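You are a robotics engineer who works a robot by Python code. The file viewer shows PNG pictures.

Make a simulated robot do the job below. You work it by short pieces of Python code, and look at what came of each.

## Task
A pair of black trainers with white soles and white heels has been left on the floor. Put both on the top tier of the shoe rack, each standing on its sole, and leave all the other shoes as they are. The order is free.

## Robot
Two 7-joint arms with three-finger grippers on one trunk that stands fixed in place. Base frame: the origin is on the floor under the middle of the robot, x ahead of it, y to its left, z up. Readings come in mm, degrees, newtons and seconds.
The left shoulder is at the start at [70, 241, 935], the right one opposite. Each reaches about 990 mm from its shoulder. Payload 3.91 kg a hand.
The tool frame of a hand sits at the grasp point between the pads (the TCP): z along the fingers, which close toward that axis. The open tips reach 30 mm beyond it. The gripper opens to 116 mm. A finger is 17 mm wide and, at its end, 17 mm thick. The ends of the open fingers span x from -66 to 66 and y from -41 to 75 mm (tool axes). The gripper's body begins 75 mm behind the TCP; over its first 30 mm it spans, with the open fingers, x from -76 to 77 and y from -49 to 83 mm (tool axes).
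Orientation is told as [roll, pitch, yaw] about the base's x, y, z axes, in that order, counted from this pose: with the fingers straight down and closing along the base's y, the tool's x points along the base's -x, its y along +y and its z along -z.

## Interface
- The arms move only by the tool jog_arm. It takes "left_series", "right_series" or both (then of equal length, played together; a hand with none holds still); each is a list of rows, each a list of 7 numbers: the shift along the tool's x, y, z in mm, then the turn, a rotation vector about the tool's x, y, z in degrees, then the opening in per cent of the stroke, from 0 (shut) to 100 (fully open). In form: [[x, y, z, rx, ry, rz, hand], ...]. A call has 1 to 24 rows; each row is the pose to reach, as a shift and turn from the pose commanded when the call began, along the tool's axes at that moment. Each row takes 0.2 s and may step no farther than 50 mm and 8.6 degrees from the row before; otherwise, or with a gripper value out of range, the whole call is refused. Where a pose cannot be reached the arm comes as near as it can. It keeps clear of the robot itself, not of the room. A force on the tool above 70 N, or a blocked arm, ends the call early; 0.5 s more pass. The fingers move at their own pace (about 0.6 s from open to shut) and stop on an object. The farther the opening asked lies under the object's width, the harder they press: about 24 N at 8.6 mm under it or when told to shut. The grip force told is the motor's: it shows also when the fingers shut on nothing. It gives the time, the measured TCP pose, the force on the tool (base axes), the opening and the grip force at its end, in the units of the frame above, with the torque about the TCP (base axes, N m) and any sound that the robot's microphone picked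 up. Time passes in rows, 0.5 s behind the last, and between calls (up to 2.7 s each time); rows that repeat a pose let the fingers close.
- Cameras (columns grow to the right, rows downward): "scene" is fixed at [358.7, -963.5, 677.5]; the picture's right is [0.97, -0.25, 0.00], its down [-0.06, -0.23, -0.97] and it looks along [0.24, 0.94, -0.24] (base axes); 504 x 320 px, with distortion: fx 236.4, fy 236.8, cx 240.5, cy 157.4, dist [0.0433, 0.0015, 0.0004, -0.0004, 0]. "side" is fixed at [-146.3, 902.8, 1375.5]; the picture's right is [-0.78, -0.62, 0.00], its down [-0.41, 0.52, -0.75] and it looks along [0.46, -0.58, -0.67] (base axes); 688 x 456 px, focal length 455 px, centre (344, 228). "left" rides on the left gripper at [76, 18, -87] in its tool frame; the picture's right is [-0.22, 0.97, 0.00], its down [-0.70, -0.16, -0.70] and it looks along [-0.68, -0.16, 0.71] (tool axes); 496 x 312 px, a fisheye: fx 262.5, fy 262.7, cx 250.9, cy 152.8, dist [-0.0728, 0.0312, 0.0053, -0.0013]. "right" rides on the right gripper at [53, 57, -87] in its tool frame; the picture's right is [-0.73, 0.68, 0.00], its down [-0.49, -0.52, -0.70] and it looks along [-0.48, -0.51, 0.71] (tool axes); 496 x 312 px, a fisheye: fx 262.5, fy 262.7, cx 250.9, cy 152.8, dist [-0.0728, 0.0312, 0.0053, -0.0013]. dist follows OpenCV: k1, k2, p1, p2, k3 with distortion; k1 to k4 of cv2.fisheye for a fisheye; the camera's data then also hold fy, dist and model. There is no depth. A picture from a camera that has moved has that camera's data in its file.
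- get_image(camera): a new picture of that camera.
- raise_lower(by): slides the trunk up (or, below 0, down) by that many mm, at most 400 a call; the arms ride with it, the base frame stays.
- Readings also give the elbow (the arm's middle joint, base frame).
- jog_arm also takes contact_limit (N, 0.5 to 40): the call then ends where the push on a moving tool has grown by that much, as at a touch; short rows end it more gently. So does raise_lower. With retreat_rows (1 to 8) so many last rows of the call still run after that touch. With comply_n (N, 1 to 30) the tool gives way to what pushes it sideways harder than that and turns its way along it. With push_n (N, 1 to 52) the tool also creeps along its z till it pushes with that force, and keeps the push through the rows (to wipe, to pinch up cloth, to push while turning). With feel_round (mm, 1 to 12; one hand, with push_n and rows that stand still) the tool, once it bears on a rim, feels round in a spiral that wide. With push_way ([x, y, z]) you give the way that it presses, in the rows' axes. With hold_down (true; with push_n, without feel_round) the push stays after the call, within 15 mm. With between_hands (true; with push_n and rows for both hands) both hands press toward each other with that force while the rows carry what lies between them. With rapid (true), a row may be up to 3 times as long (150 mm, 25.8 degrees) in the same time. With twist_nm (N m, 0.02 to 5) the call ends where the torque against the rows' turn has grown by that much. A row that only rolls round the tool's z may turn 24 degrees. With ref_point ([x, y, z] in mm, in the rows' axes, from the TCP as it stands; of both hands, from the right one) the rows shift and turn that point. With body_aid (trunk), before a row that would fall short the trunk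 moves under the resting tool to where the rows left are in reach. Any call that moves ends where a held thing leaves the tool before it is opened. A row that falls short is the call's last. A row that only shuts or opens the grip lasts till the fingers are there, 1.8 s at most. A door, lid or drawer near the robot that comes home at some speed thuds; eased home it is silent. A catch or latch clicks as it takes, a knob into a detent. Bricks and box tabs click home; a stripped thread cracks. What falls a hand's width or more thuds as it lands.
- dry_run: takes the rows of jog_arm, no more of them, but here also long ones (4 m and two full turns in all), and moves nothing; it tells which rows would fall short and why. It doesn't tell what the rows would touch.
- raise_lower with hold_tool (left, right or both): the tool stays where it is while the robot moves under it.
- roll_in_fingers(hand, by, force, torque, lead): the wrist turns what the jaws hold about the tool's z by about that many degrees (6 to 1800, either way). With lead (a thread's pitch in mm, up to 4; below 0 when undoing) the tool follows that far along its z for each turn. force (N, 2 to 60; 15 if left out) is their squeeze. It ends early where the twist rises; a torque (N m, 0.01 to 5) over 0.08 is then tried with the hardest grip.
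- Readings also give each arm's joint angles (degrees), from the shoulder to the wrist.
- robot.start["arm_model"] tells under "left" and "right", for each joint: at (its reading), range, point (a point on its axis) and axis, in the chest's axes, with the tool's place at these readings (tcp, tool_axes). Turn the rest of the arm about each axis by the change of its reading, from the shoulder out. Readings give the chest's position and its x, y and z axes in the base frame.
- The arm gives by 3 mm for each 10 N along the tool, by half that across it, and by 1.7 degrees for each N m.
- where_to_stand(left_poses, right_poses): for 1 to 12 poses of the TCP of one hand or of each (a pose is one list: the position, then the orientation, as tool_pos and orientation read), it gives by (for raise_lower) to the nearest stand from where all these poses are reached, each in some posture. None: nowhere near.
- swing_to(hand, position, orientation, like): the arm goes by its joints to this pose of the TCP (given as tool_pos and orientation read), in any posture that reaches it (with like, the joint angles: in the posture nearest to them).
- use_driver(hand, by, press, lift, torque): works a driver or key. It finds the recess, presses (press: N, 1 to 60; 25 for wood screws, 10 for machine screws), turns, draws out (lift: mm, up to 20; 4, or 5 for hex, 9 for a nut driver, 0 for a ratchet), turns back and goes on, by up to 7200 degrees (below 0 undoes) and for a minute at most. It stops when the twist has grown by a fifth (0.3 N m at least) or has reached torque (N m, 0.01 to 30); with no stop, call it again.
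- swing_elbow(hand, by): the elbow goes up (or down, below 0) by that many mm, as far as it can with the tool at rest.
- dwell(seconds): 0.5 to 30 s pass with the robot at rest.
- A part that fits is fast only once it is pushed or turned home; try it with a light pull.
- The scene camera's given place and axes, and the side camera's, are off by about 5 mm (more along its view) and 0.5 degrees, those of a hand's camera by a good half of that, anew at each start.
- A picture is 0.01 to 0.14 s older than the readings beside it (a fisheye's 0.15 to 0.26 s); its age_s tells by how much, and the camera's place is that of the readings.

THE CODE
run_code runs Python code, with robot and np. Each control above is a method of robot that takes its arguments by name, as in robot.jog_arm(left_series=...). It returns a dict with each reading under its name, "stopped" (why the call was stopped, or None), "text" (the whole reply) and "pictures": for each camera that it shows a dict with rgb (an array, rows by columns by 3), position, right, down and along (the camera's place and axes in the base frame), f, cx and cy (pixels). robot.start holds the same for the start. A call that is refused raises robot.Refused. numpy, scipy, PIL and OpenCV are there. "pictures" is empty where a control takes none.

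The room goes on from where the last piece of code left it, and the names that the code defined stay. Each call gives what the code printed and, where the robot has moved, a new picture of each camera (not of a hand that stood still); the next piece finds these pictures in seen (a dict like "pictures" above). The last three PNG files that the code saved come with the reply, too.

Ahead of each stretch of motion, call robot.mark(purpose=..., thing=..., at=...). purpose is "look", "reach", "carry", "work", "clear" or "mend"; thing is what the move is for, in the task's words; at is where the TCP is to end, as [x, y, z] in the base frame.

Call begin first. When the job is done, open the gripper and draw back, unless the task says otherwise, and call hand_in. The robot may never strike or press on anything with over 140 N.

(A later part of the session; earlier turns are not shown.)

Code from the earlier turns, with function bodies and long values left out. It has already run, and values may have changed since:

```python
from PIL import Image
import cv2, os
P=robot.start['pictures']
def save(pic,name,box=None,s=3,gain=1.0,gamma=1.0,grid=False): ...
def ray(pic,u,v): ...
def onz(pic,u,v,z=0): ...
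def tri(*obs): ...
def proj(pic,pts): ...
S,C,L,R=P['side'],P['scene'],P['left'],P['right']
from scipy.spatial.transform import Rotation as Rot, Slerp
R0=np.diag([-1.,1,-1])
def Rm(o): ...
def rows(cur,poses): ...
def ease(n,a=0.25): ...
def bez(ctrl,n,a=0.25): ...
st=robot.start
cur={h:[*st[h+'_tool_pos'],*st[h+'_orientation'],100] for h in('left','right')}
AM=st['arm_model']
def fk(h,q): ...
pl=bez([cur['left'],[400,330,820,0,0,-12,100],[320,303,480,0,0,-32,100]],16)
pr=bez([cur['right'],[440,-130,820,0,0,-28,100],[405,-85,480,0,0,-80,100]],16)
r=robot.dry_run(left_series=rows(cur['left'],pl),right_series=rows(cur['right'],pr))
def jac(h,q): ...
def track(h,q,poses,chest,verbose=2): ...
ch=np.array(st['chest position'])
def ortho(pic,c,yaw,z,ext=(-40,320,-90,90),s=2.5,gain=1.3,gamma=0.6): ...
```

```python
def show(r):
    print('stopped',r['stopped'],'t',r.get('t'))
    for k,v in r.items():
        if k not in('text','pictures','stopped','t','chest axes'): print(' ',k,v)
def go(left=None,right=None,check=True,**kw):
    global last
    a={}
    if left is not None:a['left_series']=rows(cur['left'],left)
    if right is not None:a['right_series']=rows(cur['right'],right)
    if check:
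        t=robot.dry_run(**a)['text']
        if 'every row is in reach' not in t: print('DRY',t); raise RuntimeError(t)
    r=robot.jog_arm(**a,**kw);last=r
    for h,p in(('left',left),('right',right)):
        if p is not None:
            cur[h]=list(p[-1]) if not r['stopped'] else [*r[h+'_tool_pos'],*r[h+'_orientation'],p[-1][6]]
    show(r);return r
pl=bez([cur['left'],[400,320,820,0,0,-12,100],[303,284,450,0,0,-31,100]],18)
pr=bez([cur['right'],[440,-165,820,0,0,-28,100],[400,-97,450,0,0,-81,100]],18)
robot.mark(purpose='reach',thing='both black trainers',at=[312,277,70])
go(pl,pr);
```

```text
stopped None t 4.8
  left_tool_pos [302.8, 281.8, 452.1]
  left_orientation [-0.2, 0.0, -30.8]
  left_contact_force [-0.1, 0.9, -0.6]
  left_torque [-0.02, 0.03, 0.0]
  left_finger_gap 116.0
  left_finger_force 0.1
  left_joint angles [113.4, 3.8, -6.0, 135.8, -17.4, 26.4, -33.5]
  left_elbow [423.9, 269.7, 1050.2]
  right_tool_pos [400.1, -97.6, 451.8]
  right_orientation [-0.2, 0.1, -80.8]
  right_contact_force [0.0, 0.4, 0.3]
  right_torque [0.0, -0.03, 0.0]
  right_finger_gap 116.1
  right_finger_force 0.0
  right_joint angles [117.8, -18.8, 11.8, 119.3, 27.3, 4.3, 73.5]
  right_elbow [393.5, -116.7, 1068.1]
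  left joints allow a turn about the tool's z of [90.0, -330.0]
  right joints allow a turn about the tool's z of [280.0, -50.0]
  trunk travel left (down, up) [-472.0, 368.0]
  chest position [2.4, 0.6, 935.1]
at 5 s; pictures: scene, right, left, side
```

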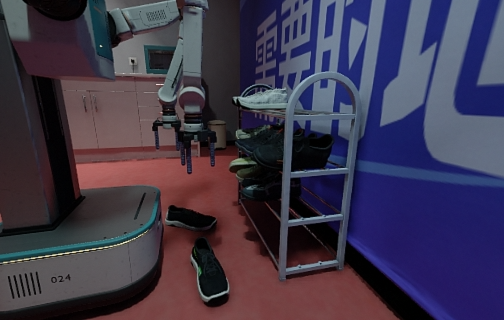

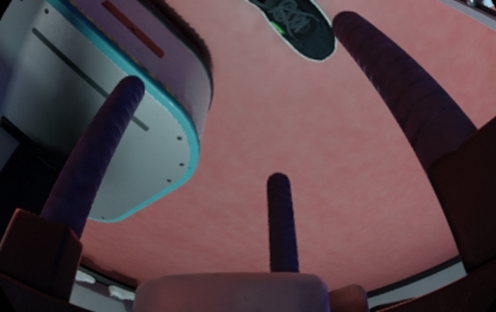

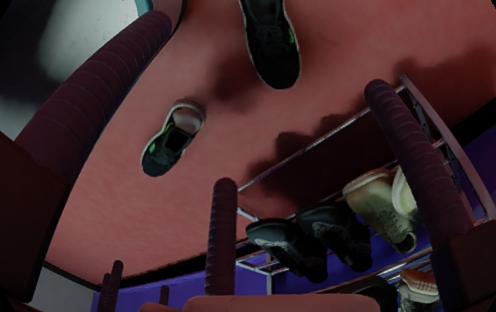

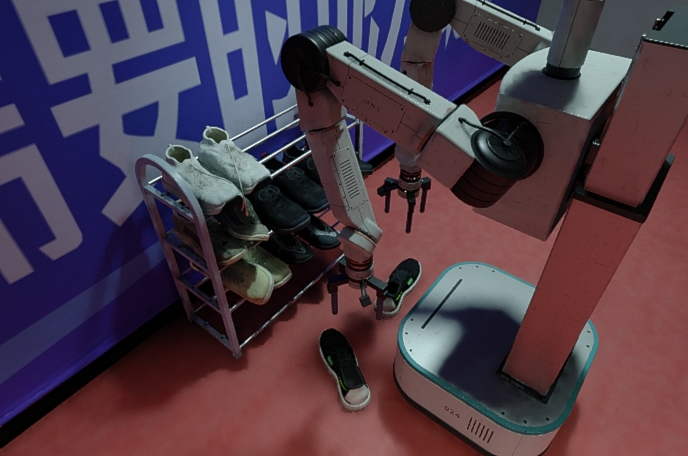

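```python
P1=dict(seen)
print([onz(P1['right'],u,v,250) for u,v in[(150,80),(195,130),(198,165),(185,185),(120,220)]])
print([onz(P1['right'],u,v,20) for u,v in[(190,30),(212,65),(214,90)]])
Image.fromarray(np.vstack([ortho(P1['right'],(400,-4),-81,28),ortho(P1['left'],(400,-4),-81,28)])).save('a.png')
Image.fromarray(np.vstack([ortho(P1['left'],(244,338),-31,28),ortho(P1['side'],(244,338),-31,28)])).save('b.png')
def tips(r,h,rad=66.5,z=25):
    Rr=Rm(r[h+'_orientation']);return np.array([np.array(r[h+'_tool_pos'])+Rr@np.array([rad*np.sin(a),rad*np.cos(a),z]) for a in np.radians([0,120,240])])
def mark(pic,pts,box,s=5):
    im=(np.clip(pic['rgb']/255*1.3,0,1)**0.6*255).astype(np.uint8);x0,y0,x1,y1=box
    im=cv2.resize(im[y0:y1,x0:x1],None,fx=s,fy=s,interpolation=cv2.INTER_CUBIC)
    for u,v in proj(pic,pts): cv2.circle(im,(int((u-x0+.5)*s),int((v-y0+.5)*s)),3,(0,255,0),-1)
    return im
T=np.vstack([tips(last,'left'),tips(last,'right')])
Image.fromarray(np.hstack([mark(P1['side'],T,(320,170,440,330)),mark(P1['scene'],T,(140,60,230,220))])).save('c.png')
```

```text
[array([251.9, -71.9, 250. ]), array([ 239. , -171.1,  250. ]), array([ 189. , -225.7,  250. ]), array([ 130.3, -247.9,  250. ]), array([-125.2, -241.8,  250. ])]
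[array([253.2, -79. ,  20. ]), array([ 232.5, -171.7,   20. ]), array([ 192.5, -222.5,   20. ])]
at 5 s; pictures: a.png, b.png, c.png
```

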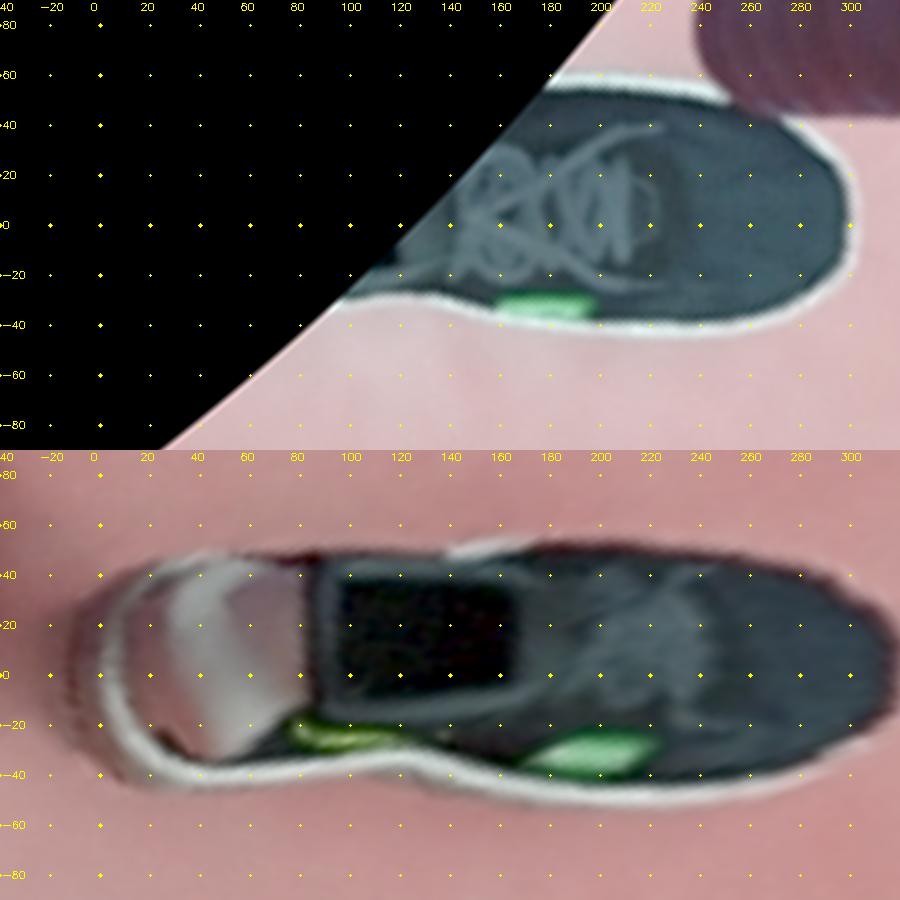

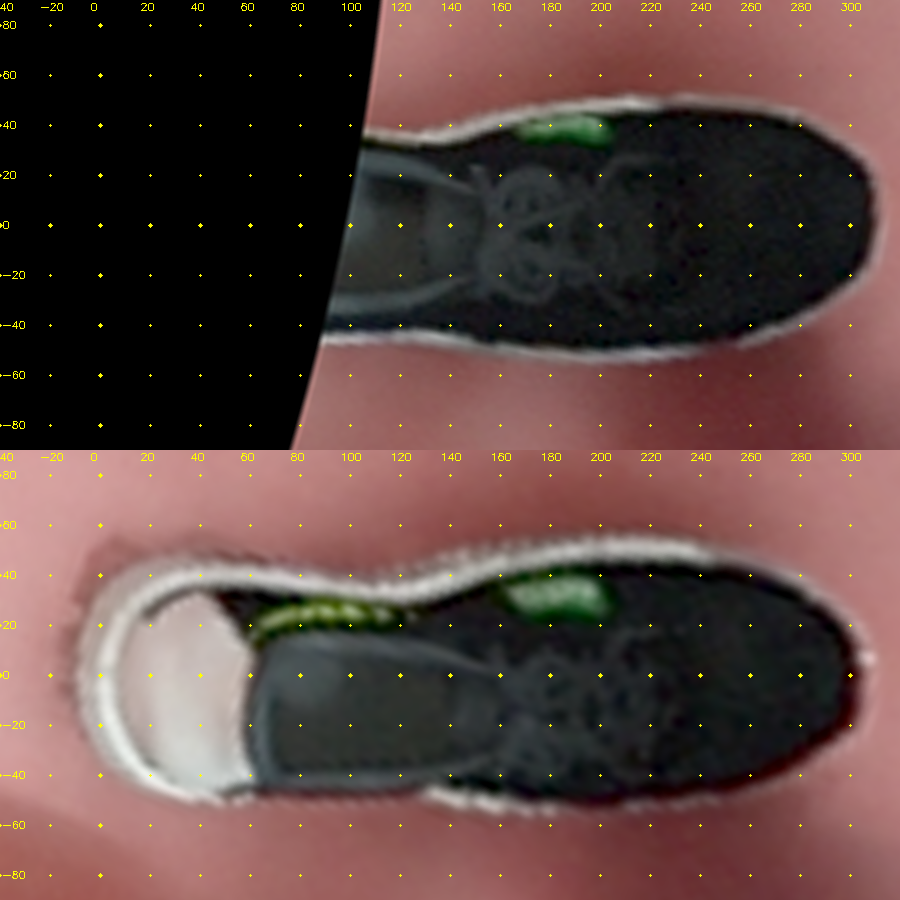

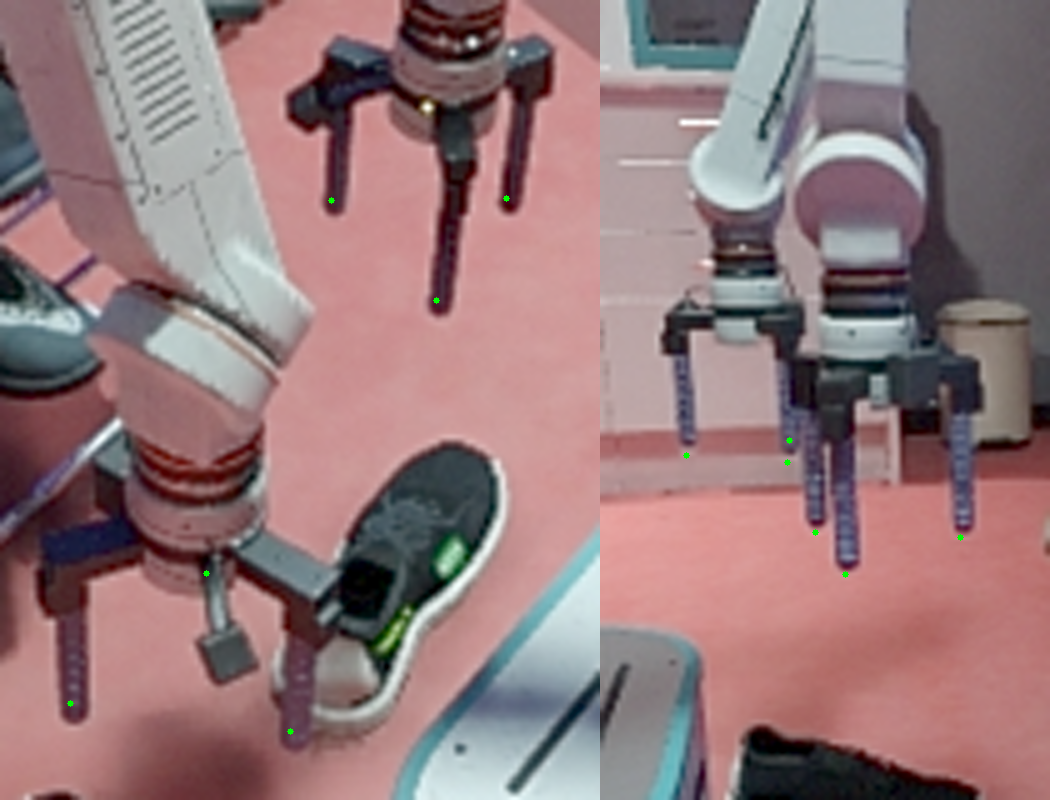

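```python
r1=last
r=robot.raise_lower(by=-275);show(r);last=r
for h in cur: cur[h][2]-=275
```

```text
stopped None t 8.8
  left_tool_pos [302.5, 283.1, 177.1]
  left_orientation [-0.2, 0.0, -30.8]
  left_contact_force [0.1, 0.0, -0.2]
  left_torque [-0.01, -0.01, -0.03]
  left_finger_gap 116.0
  left_finger_force 0.0
  left_joint angles [113.2, 3.8, -6.0, 135.5, -17.6, 26.2, -33.2]
  left_elbow [421.9, 268.7, 776.1]
  right_tool_pos [399.7, -98.2, 178.6]
  right_orientation [0.3, -0.1, -81.0]
  right_contact_force [-0.4, 0.1, 0.5]
  right_torque [-0.04, 0.03, -0.04]
  right_finger_gap 116.1
  right_finger_force 0.1
  right_joint angles [117.9, -19.1, 11.9, 119.5, 27.5, 4.7, 73.3]
  right_elbow [389.6, -113.7, 795.2]
  trunk travel left (down, up) [-197.0, 643.0]
  chest position [2.5, 0.9, 660.0]
at 9 s; pictures: scene, right, left, side
```

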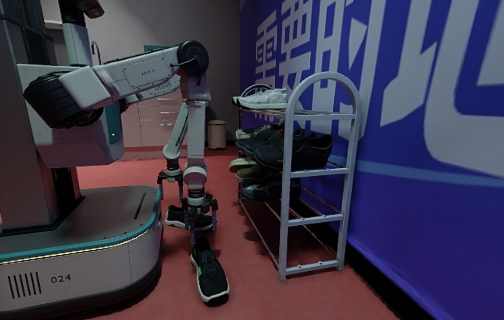

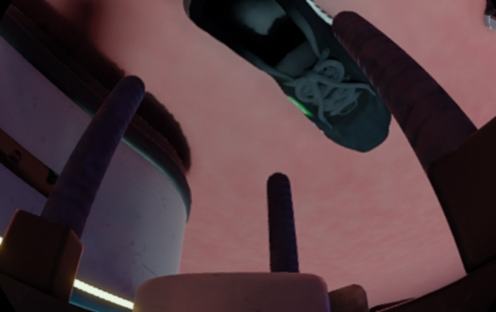

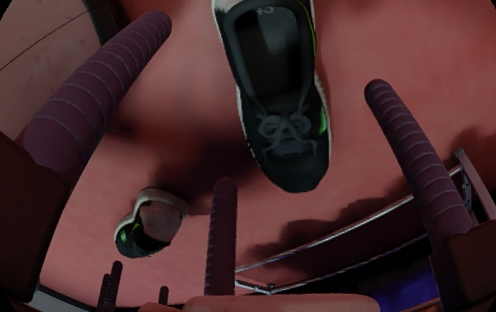

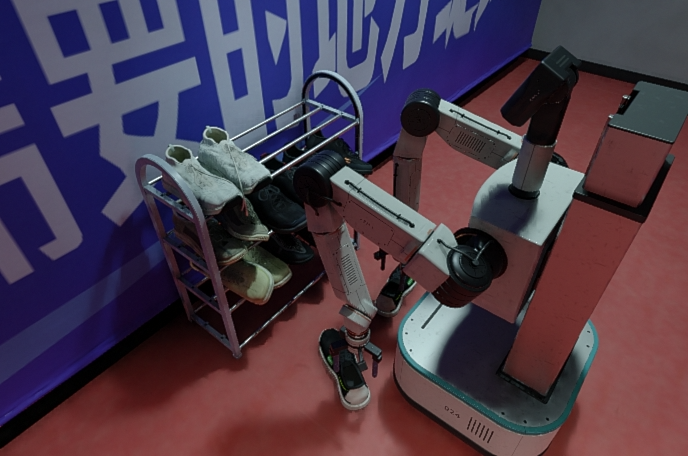

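```python
P2=dict(seen);r2=last
e=(-20,220,-70,70)
Image.fromarray(np.vstack([ortho(P2['right'],(400,-4),-81,z,e,3.5,1.8,0.55) for z in(35,85)])).save('a.png')
Image.fromarray(np.vstack([ortho(P2['left'],(244,338),-31,z,e,3.5,1.8,0.55) for z in(35,85)])).save('b.png')
save(P2['left'],'c1.png',(190,0,350,200),4,1.8,0.55,10);save(P2['right'],'c2.png',(170,0,400,200),4,1.8,0.55,10)
Image.fromarray(np.hstack([np.array(Image.open('c1.png')),np.array(Image.open('c2.png'))])).save('c.png');os.remove('c1.png');os.remove('c2.png')
def loc(p,c,yaw):
    a=np.radians(yaw);d=np.array(p)[...,:2]-c
    return np.stack([d@[np.cos(a),np.sin(a)],d@[-np.sin(a),np.cos(a)],np.array(p)[...,2]],-1)
FA=((400,-4),-81);FB=((244,338),-31)
print(loc(P2['right']['position'],*FA),loc(tips(last,'right'),*FA),loc(last['right_tool_pos'],*FA))
print(loc(P2['left']['position'],*FB),loc(tips(last,'left'),*FB),loc(last['left_tool_pos'],*FB))
print(proj(P2['left'],tips(last,'left',z=21.5)),proj(P2['right'],tips(last,'right',z=21.5)))
```

```text
[ 38.6  43.2 265.5] [[ 93.   51.6 153.9]
 [ 35.4 -48.2 153.3]
 [150.6 -48.2 153.5]] [ 93.  -15.  178.6]
[  3.6  -0.1 264. ] [[ 78.2  49.5 151.9]
 [ 20.9 -50.5 152.2]
 [136.1 -50.1 152.2]] [ 78.4 -16.9 177.1]
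[[376.   91.4]
 [148.6  25.2]
 [222.4 188.3]] [[353.   32.6]
 [127.5  96.8]
 [279.1 192. ]]
at 9 s; pictures: a.png, b.png, c.png
```

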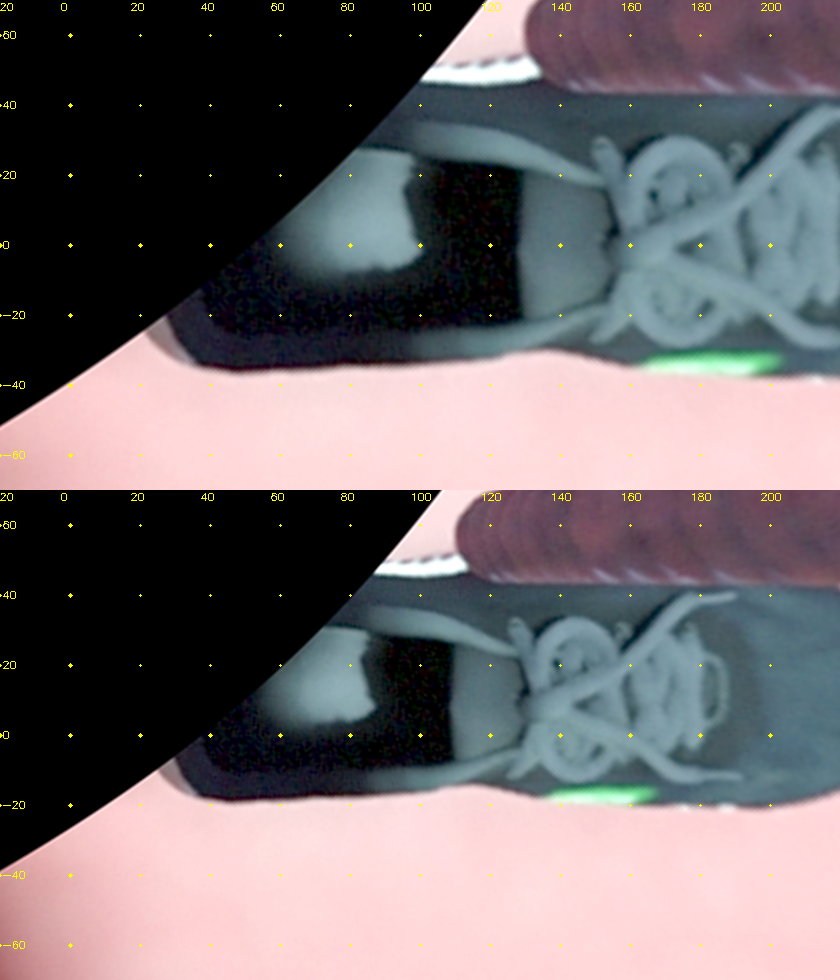

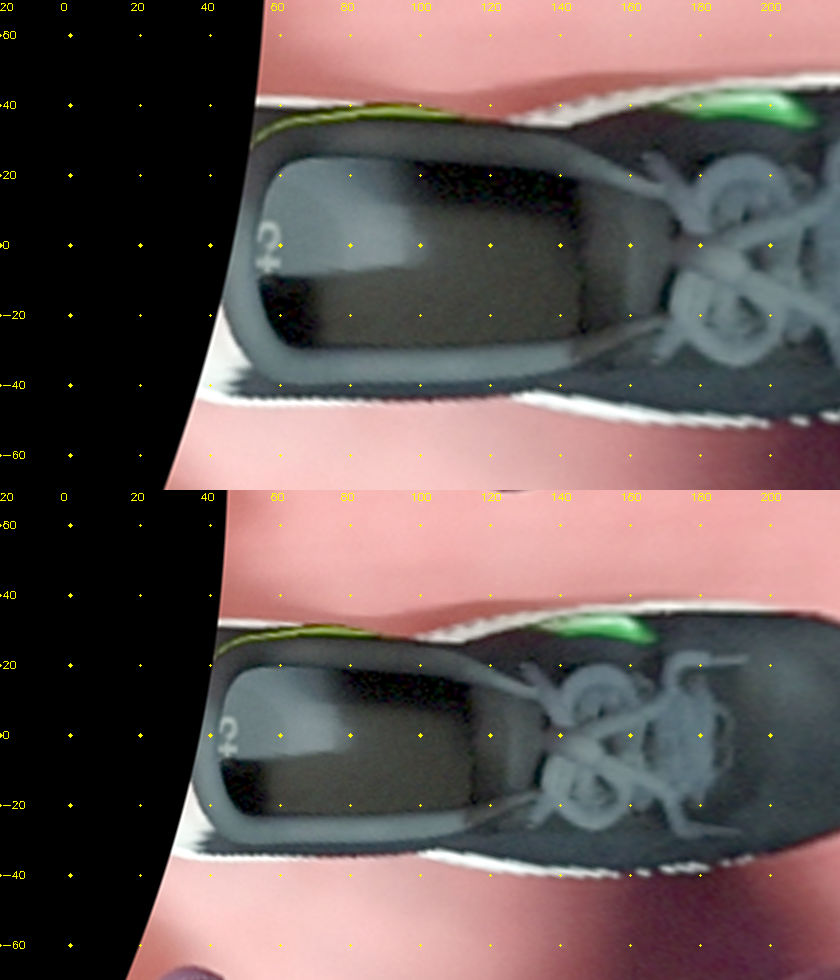

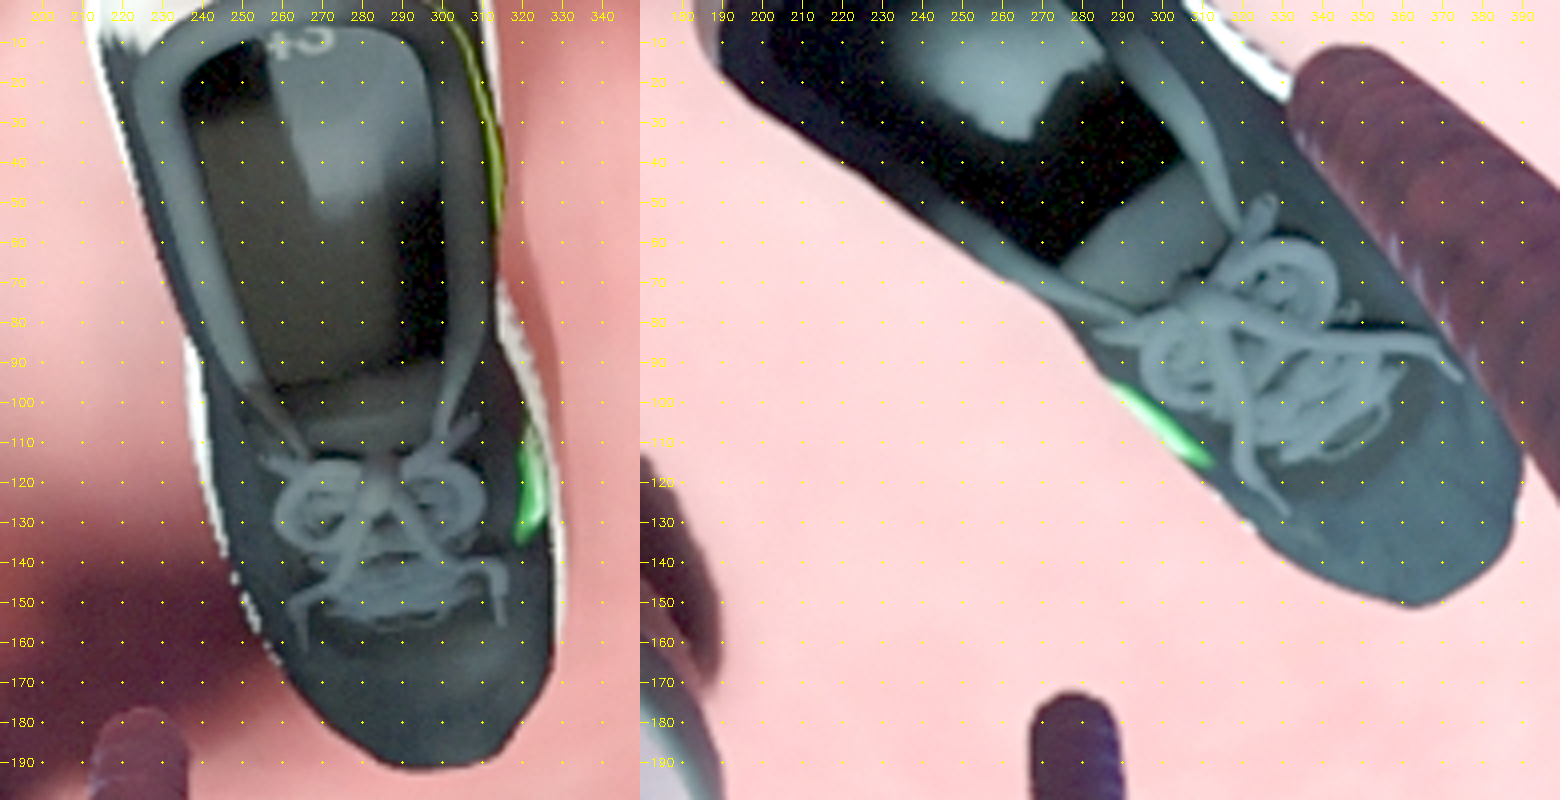

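```python
def sph(pic,c,rad=8.5):
    o=np.array(pic['position']);d=c-o;d/=np.linalg.norm(d);a=np.cross(d,[0,0,1]);a/=np.linalg.norm(a);b=np.cross(d,a)
    t=np.linspace(0,2*np.pi,24,endpoint=False);return c+rad*(np.cos(t)[:,None]*a+np.sin(t)[:,None]*b)
def tipsheet(PP,r):
    out=[]
    for h in('left','right'):
        row=[]
        for c in tips(r,h,z=21.5):
            u,v=proj(PP[h],c)[0];x0=int(u)-30;y0=max(0,int(v)-30);print(h,x0,y0)
            row.append(mark(PP[h],np.vstack([sph(PP[h],c),c]),(x0,y0,x0+60,y0+60),6))
        out.append(np.hstack(row))
    return np.vstack(out)
Image.fromarray(tipsheet(P1,r1)).save('a.png')
```

```text
left 344 63
left 119 0
left 192 158
right 324 0
right 96 65
right 250 161
at 9 s; pictures: a.png
```

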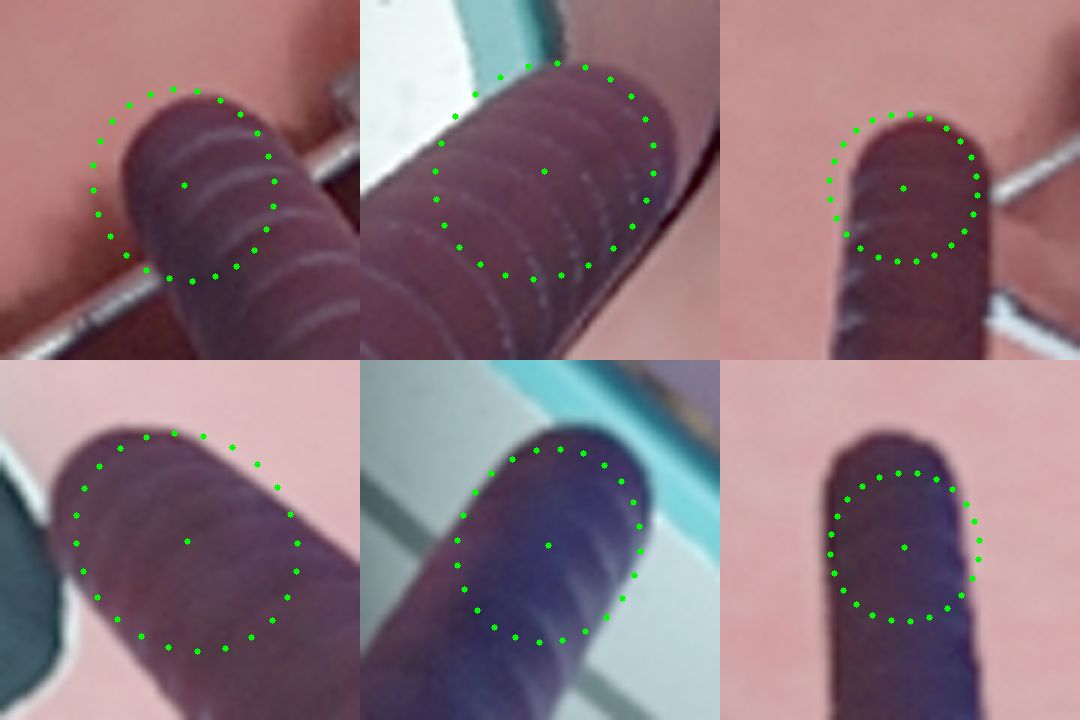

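```python
from scipy.optimize import least_squares
obs={'left':np.array([[344+197/6,63+170/6],[119+230/6,155/6],[192+200/6,158+182/6]])-.5,
     'right':np.array([[324+140/6,155/6],[96+212/6,65+145/6],[250+170/6,161+135/6]])-.5}
def corr(pic,x):
    q=dict(pic);A=np.array([pic['right'],pic['down'],pic['along']]).T
    q['position']=np.array(pic['position'])+A@x[:3];B=A@Rot.from_rotvec(x[3:6],degrees=True).as_matrix()
    q['right'],q['down'],q['along']=B.T;return q
CAL={}
for h in obs:
    f=lambda x:np.r_[np.concatenate([(proj(corr(PP[h],x),tips(rr,h,z=23))-obs[h]).ravel()/1.2 for PP,rr in((P,st),(P1,r1),(P2,r2))]),x[:3]/3,x[3:]/0.3]
    s=least_squares(f,np.zeros(6));CAL[h]=s.x;print(h,s.x.round(2).tolist(),s.fun)
Image.fromarray(np.vstack([ortho(corr(P2['right'],CAL['right']),*FA,z,e,3.5,1.8,0.55) for z in(35,85)])).save('a.png')
Image.fromarray(np.vstack([ortho(corr(P2['left'],CAL['left']),*FB,z,e,3.5,1.8,0.55) for z in(35,85)])).save('b.png')
Image.fromarray(np.vstack([ortho(corr(P1['right'],CAL['right']),*FA,35),ortho(corr(P1['left'],CAL['left']),*FB,35)])).save('c.png')
```

```text
left [-2.5, 1.68, -1.18, 0.35, 0.19, -0.07] [ 0.9  2.3 -0.2  2.   1.4  0.8 -1.   0.4 -0.6  0.2  0.2 -1.4  0.4 -1.2
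 -1.1 -2.1  0.4 -1.9 -0.8  0.6 -0.4  1.2  0.6 -0.2]
right [0.39, 3.36, -4.08, -0.03, -0.02, 0.03] [-1.9 -3.1 -1.2 -2.6 -0.9 -2.5  1.7  0.6  0.2  0.7  1.   1.1  0.3  2.8
  0.6  1.8  0.1  1.3  0.1  1.1 -1.4 -0.1 -0.1  0.1]
at 9 s; pictures: a.png, b.png, c.png
```

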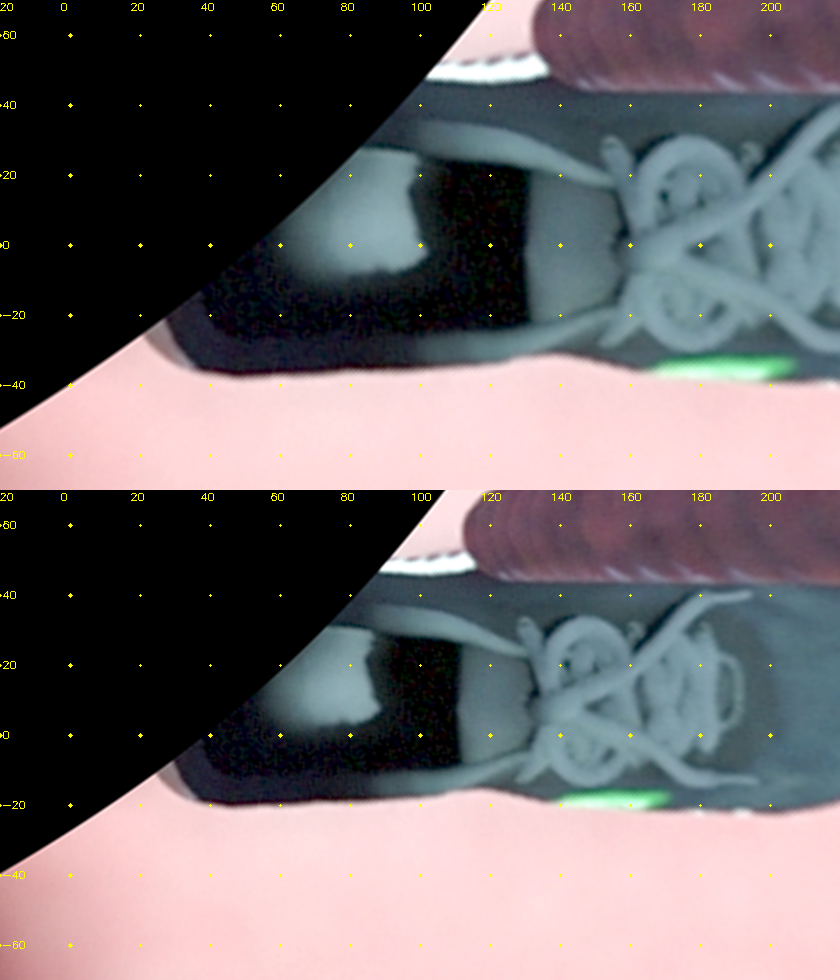

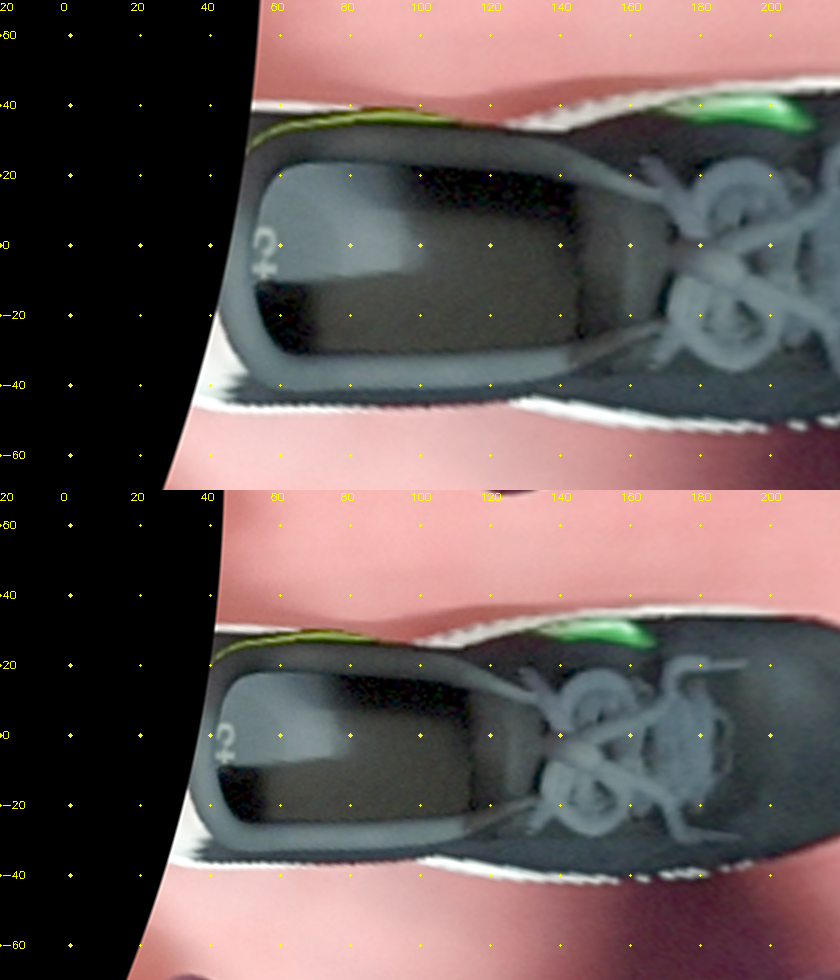

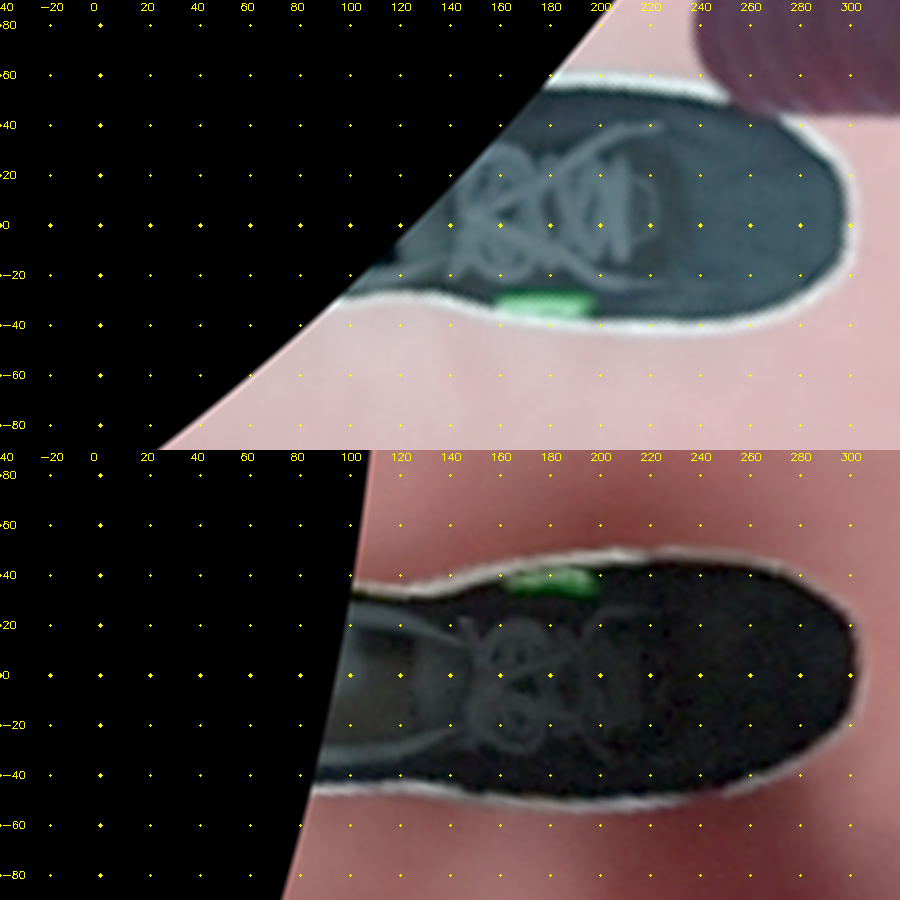

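```python
def W(F,s,l,z,g=100,dy=0):
    a=np.radians(F[1]);return [F[0][0]+s*np.cos(a)-l*np.sin(a),F[0][1]+s*np.sin(a)+l*np.cos(a),z,0,0,F[1]+dy,g]
gl=W(FB,99,-20.7,66);gr=W(FA,97,-8.3,65)
pl=bez([cur['left'],W(FB,99,-20.7,155),W(FB,99,-20.7,140),W(FB,99,-20.7,120),gl],12,0.1)
pr=bez([cur['right'],W(FA,97,-8.3,155),W(FA,97,-8.3,140),W(FA,97,-8.3,120),gr],12,0.1)
robot.mark(purpose='reach',thing='both black trainers',at=[float(v) for v in gl[:3]])
go(pl,pr,contact_limit=10);print(gl,gr)
```

```text
stopped None t 13.8
  left_tool_pos [319.1, 268.3, 68.1]
  left_orientation [-0.2, 0.0, -30.8]
  left_contact_force [-0.6, 1.0, -1.1]
  left_torque [0.03, 0.02, -0.01]
  left_finger_gap 116.0
  left_finger_force 0.0
  left_joint angles [95.8, 1.4, -3.3, 118.9, -15.1, 27.0, -31.7]
  left_elbow [440.1, 253.2, 666.9]
  right_tool_pos [407.2, -102.6, 65.1]
  right_orientation [0.3, -0.1, -81.0]
  right_contact_force [-0.4, -0.5, 0.4]
  right_torque [-0.02, 0.02, -0.04]
  right_finger_gap 116.1
  right_finger_force 0.0
  right_joint angles [98.9, -18.3, 6.2, 104.6, 25.6, 8.5, 70.1]
  right_elbow [421.1, -121.0, 681.9]
  left joints allow a turn about the tool's z of [180.0, -330.0]
  right joints allow a turn about the tool's z of [260.0, -290.0]
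  trunk travel left (down, up) [-197.0, 643.0]
  chest position [2.6, 0.9, 659.9]
[np.float64(318.198274618871), np.float64(269.2678674593709), 66, 0, 0, -31, 100] [np.float64(406.9763298819628), np.float64(-101.10417509756229), 65, 0, 0, -81, 100]
at 14 s; pictures: scene, right, left, side
```

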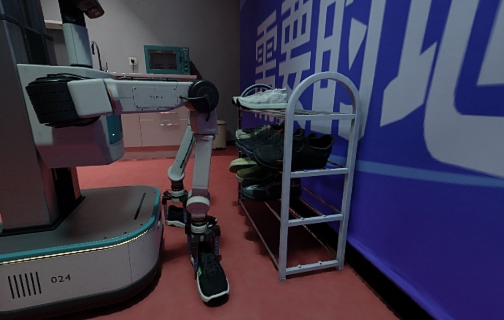

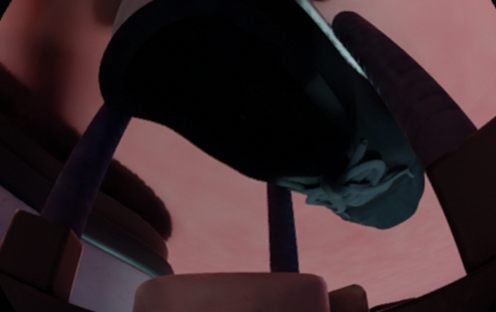

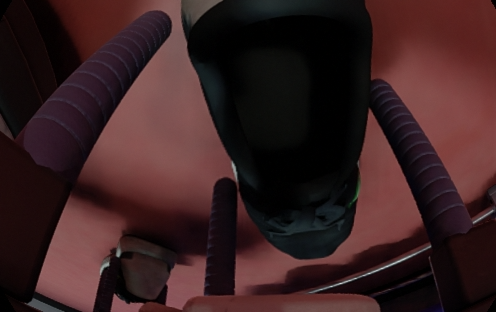

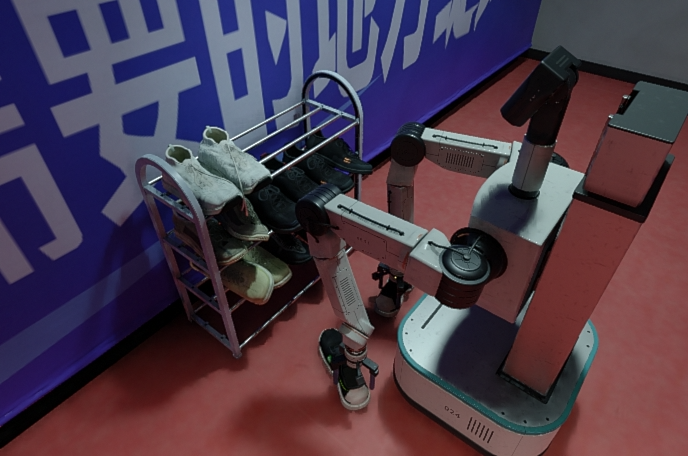

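```python
P3=dict(seen);r3=last
go([cur['left'][:6]+[0]],[cur['right'][:6]+[0]],check=False);
```

```text
stopped None t 14.8
  left_tool_pos [318.6, 268.7, 68.4]
  left_orientation [-0.2, 0.0, -30.8]
  left_contact_force [-0.4, -0.2, 0.3]
  left_mean force [-0.14, 0.69, 0.95]
  left_torque [0.03, -0.12, -0.06]
  left_finger_gap 105.4
  left_finger_force 23.9
  left_joint angles [95.8, 1.4, -3.3, 119.0, -15.2, 27.1, -31.8]
  left_elbow [440.6, 249.9, 666.7]
  right_tool_pos [407.3, -102.6, 65.3]
  right_orientation [0.0, -0.3, -81.1]
  right_contact_force [-1.0, -0.3, 0.0]
  right_mean force [-0.56, -0.04, 0.41]
  right_torque [0.05, -0.03, -0.07]
  right_finger_gap 111.5
  right_finger_force 23.8
  right_joint angles [99.0, -18.8, 6.0, 104.5, 26.2, 8.1, 70.5]
  right_elbow [419.6, -119.9, 681.3]
  left joints allow a turn about the tool's z of [180.0, -330.0]
  right joints allow a turn about the tool's z of [260.0, -290.0]
  trunk travel left (down, up) [-197.0, 643.0]
  chest position [2.6, 0.9, 659.9]
at 15 s; pictures: scene, right, left, side
```

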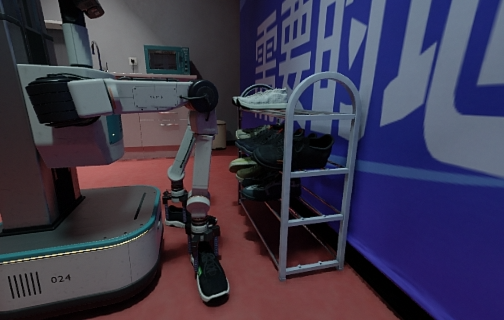

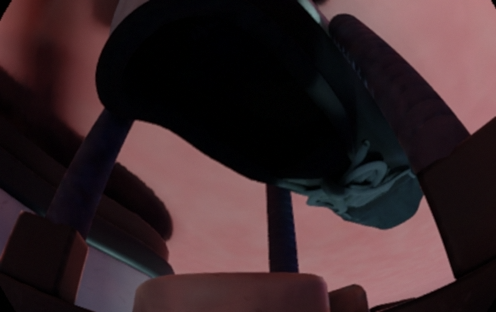

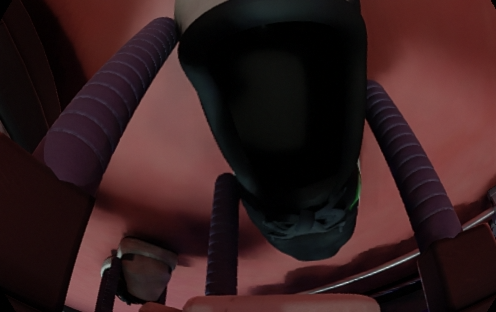

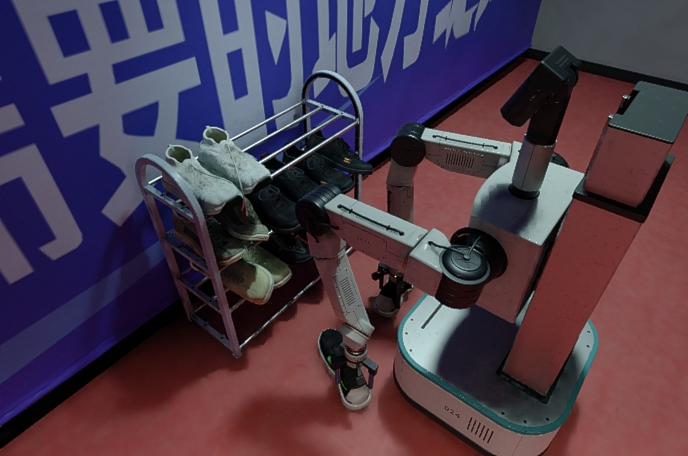

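```python
P4=dict(seen);r4=last
def off(p,dx=0,dy=0,dz=0,g=None,dyaw=0):
    q=[float(v) for v in p];q[0]+=dx;q[1]+=dy;q[2]+=dz;q[5]+=dyaw
    if g is not None:q[6]=g
    return q
robot.mark(purpose='carry',thing='both black trainers',at=[770,55,678])
go(bez([cur['left'],off(cur['left'],dz=55)],5,0.4),bez([cur['right'],off(cur['right'],dz=55)],5,0.4));
```

```text
stopped None t 16.2
  left_tool_pos [317.2, 266.8, 123.2]
  left_orientation [-0.3, 0.4, -30.9]
  left_contact_force [-0.6, -0.5, -3.3]
  left_torque [0.03, 0.2, -0.02]
  left_finger_gap 105.4
  left_finger_force 22.9
  left_joint angles [104.6, 1.1, -3.6, 126.9, -15.2, 25.7, -31.3]
  left_elbow [433.8, 252.2, 719.9]
  right_tool_pos [406.6, -103.0, 120.9]
  right_orientation [-0.1, 0.1, -81.1]
  right_contact_force [0.3, 0.2, -3.5]
  right_torque [0.15, 0.07, -0.03]
  right_finger_gap 111.2
  right_finger_force 23.6
  right_joint angles [108.2, -18.4, 8.8, 112.0, 27.5, 6.4, 70.7]
  right_elbow [410.8, -117.3, 740.4]
  left joints allow a turn about the tool's z of [180.0, -330.0]
  right joints allow a turn about the tool's z of [270.0, -80.0]
  trunk travel left (down, up) [-197.0, 643.0]
  chest position [2.8, 0.9, 659.9]
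at 16 s; pictures: scene, right, left, side
```

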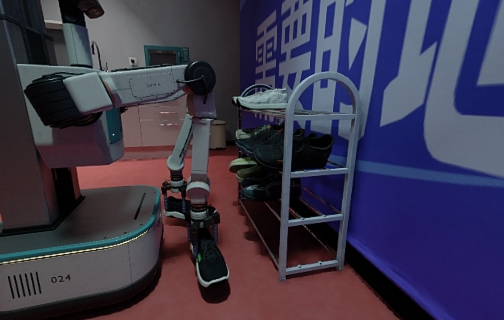

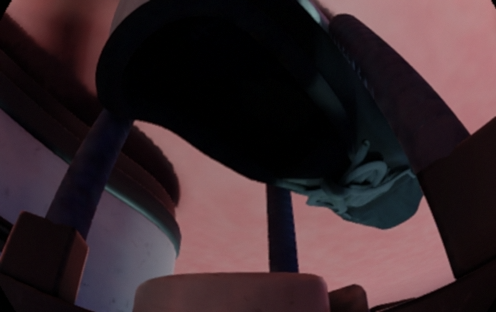

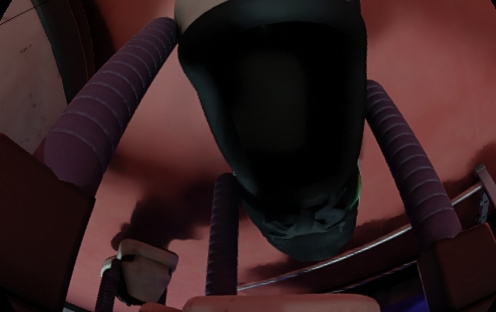

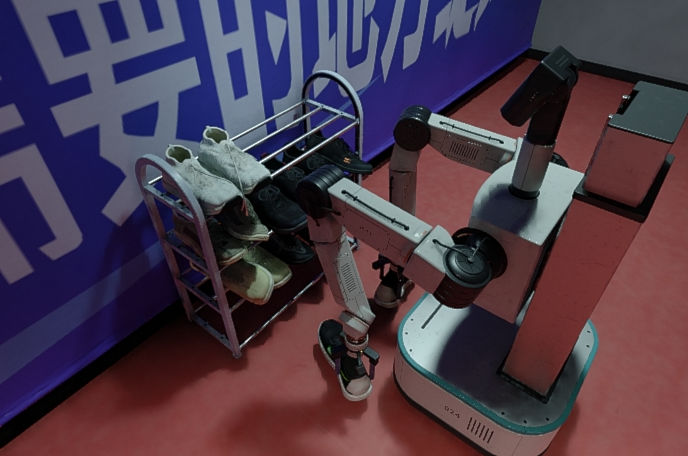

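```python
r=robot.raise_lower(by=340);show(r);last=r
for h in cur: cur[h][2]+=340
Lc,Rc_=corr(L,CAL['left']),corr(R,CAL['right'])
Cc=dict(C);Cc['cy']=C['cy']-2.7;Cc['cx']=C['cx']+0.3
Sc=dict(S);Sc['cx']+=0.8;Sc['cy']+=1.0
print('bars',tri((Sc,356,120),(Rc_,297,61),(Cc,289,114)),tri((Sc,340,114),(Rc_,326,95)),tri((Sc,322,107),(Rc_,355,124)),tri((Sc,305,101),(Rc_,374,147),(Cc,356,113)))
print('white edge',[onz(Lc,u,v,z) for u,v,z in[(128,100,655),(138,140,635),(160,190,640),(165,77,660)]])
print('black toe',tri((Sc,373,168),(Cc,251,153)),'green',tri((Sc,266,296),(Cc,229,164)))
print('wall',onz(Lc,400,57,0),onz(Lc,310,68,0),onz(Rc_,200,150,0),onz(Cc,365,285,0))
```

```text
stopped the held thing left the tool; the commanded pose is now the measured one t 17.5
  left_tool_pos [318.5, 267.8, 134.9]
  left_orientation [-0.2, -0.2, -30.8]
  left_contact_force [0.6, 0.1, -2.3]
  left_torque [0.07, 0.19, -0.01]
  left_finger_gap 105.4
  left_finger_force 23.7
  left_joint angles [104.9, 1.4, -3.8, 127.4, -15.9, 26.7, -31.5]
  left_elbow [436.7, 252.4, 734.8]
  right_tool_pos [406.0, -101.3, 134.9]
  right_orientation [0.1, -0.3, -81.3]
  right_contact_force [-0.2, 0.0, -0.7]
  right_torque [0.01, -0.02, 0.03]
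  right_finger_gap 8.6
  right_finger_force 24.4
  right_joint angles [108.8, -18.2, 9.3, 112.6, 33.7, 7.1, 64.2]
  right_elbow [409.0, -117.7, 752.0]
  trunk travel left (down, up) [-207.0, 633.0]
  chest position [2.2, -0.4, 669.9]
bars (array([ 703.6, -229.7,  618.3]), [3.0, 5.9, 7.1]) (array([ 781.1, -236.5,  609.5]), [0.7, 0.7]) (array([ 863.7, -232.9,  613.4]), [1.5, 1.5]) (array([ 952.3, -237.2,  613.6]), [6.5, 4.6, 10.4])
white edge [array([652.4, 218.9, 655. ]), array([735.2, 182.4, 635. ]), array([856.1, 163.6, 640. ]), array([635.1, 286.6, 660. ])]
black toe (array([ 593.6, -184.6,  487.1]), [1.1, 1.1]) green (array([613. , 344.2, 294.7]), [6.3, 6.3])
wall [993.  957.7   0. ] [1000.6  547.7    0. ] [  979.6 -1017.7     0. ] [ 988.6 -343.5    0. ]
at 18 s; pictures: scene, right, left, side
```

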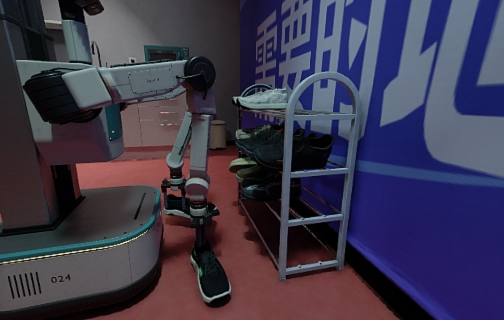

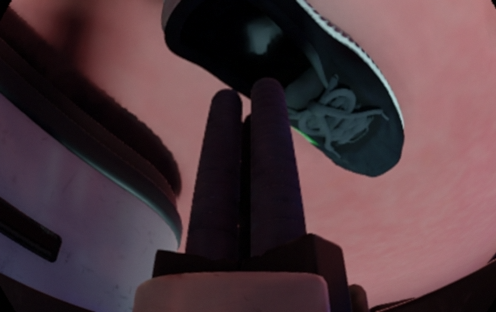

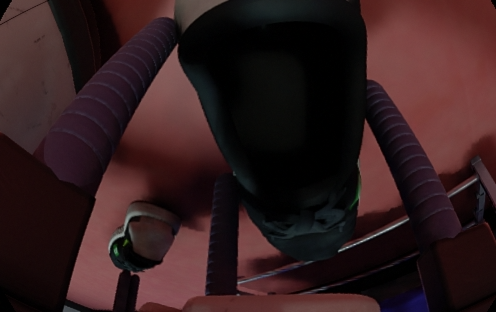

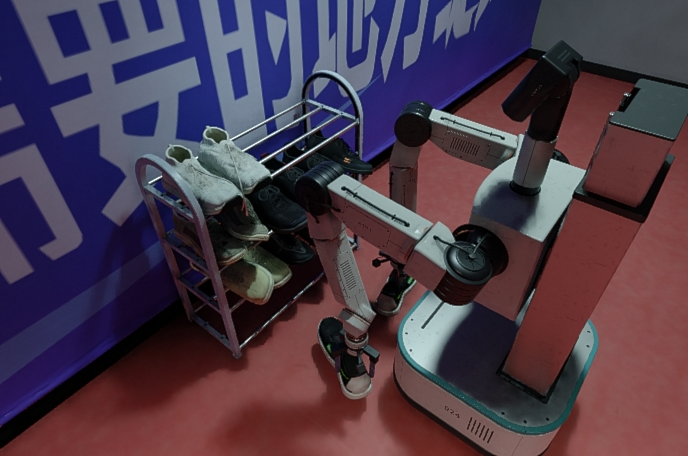

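```python
P5=dict(seen);r5=last
for h in cur: cur[h]=[*last[h+'_tool_pos'],*last[h+'_orientation'],0]
print(last['text'])
def enh(pic,box,s,gain=2.5,gamma=0.5):
    x0,y0,x1,y1=box;im=(np.clip(pic['rgb']/255*gain,0,1)**gamma*255).astype(np.uint8)
    return cv2.resize(im[y0:y1,x0:x1],None,fx=s,fy=s,interpolation=cv2.INTER_CUBIC)
Image.fromarray(np.hstack([enh(P4['left'],(130,0,420,280),3),enh(P5['left'],(130,0,420,280),3)])).save('a.png')
Image.fromarray(np.hstack([enh(P5['left'],(100,190,190,280),7,1.8),enh(P2['left'],(105,175,195,265),7,1.8)])).save('b.png')
Image.fromarray(enh(P4['right'],(60,0,460,260),3)).save('c.png')
def shift(a,b,box):
    x0,y0,x1,y1=box;f=lambda p:cv2.GaussianBlur(np.sqrt(p['rgb'].astype(np.float32).mean(2)),(0,0),1)
    A,B=f(a),f(b);M=np.float32([[1,0,x0],[0,1,y0]])
    c,M=cv2.findTransformECC(A[y0:y1,x0:x1],B,M,cv2.MOTION_TRANSLATION);return round(c,3),round(float(M[0,2]-x0),2),round(float(M[1,2]-y0),2)
for b in[(255,200,345,245),(185,2,260,40),(212,185,236,260)]: print(shift(P4['left'],P5['left'],b))
```

```text
t: 17.5
left_tool_pos: [318.5, 267.8, 134.9]
left_orientation: [-0.2, -0.2, -30.8]
left_contact_force: [0.6, 0.1, -2.3]
left_torque: [0.07, 0.19, -0.01]
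left_finger_gap: 105.4
left_finger_force: 23.7
left_joint angles: [104.9, 1.4, -3.8, 127.4, -15.9, 26.7, -31.5]
left_elbow: [436.7, 252.4, 734.8]
right_tool_pos: [406.0, -101.3, 134.9]
right_orientation: [0.1, -0.3, -81.3]
right_contact_force: [-0.2, 0.0, -0.7]
right_torque: [0.01, -0.02, 0.03]
right_finger_gap: 8.6
right_finger_force: 24.4
right_joint angles: [108.8, -18.2, 9.3, 112.6, 33.7, 7.1, 64.2]
right_elbow: [409.0, -117.7, 752.0]
trunk travel left (down, up): [-207.0, 633.0]
chest position: [2.2, -0.4, 669.9]
chest axes: [[1.0, 0.0, -0.004], [0.0, 1.0, -0.0009], [0.004, 0.0009, 1.0]]
stopped: the held thing left the tool; the commanded pose is now the measured one
(0.925, 0.95, -0.44)
(0.998, 1.02, -0.55)
(0.822, 0.73, 0.74)
at 18 s; pictures: a.png, b.png, c.png
```

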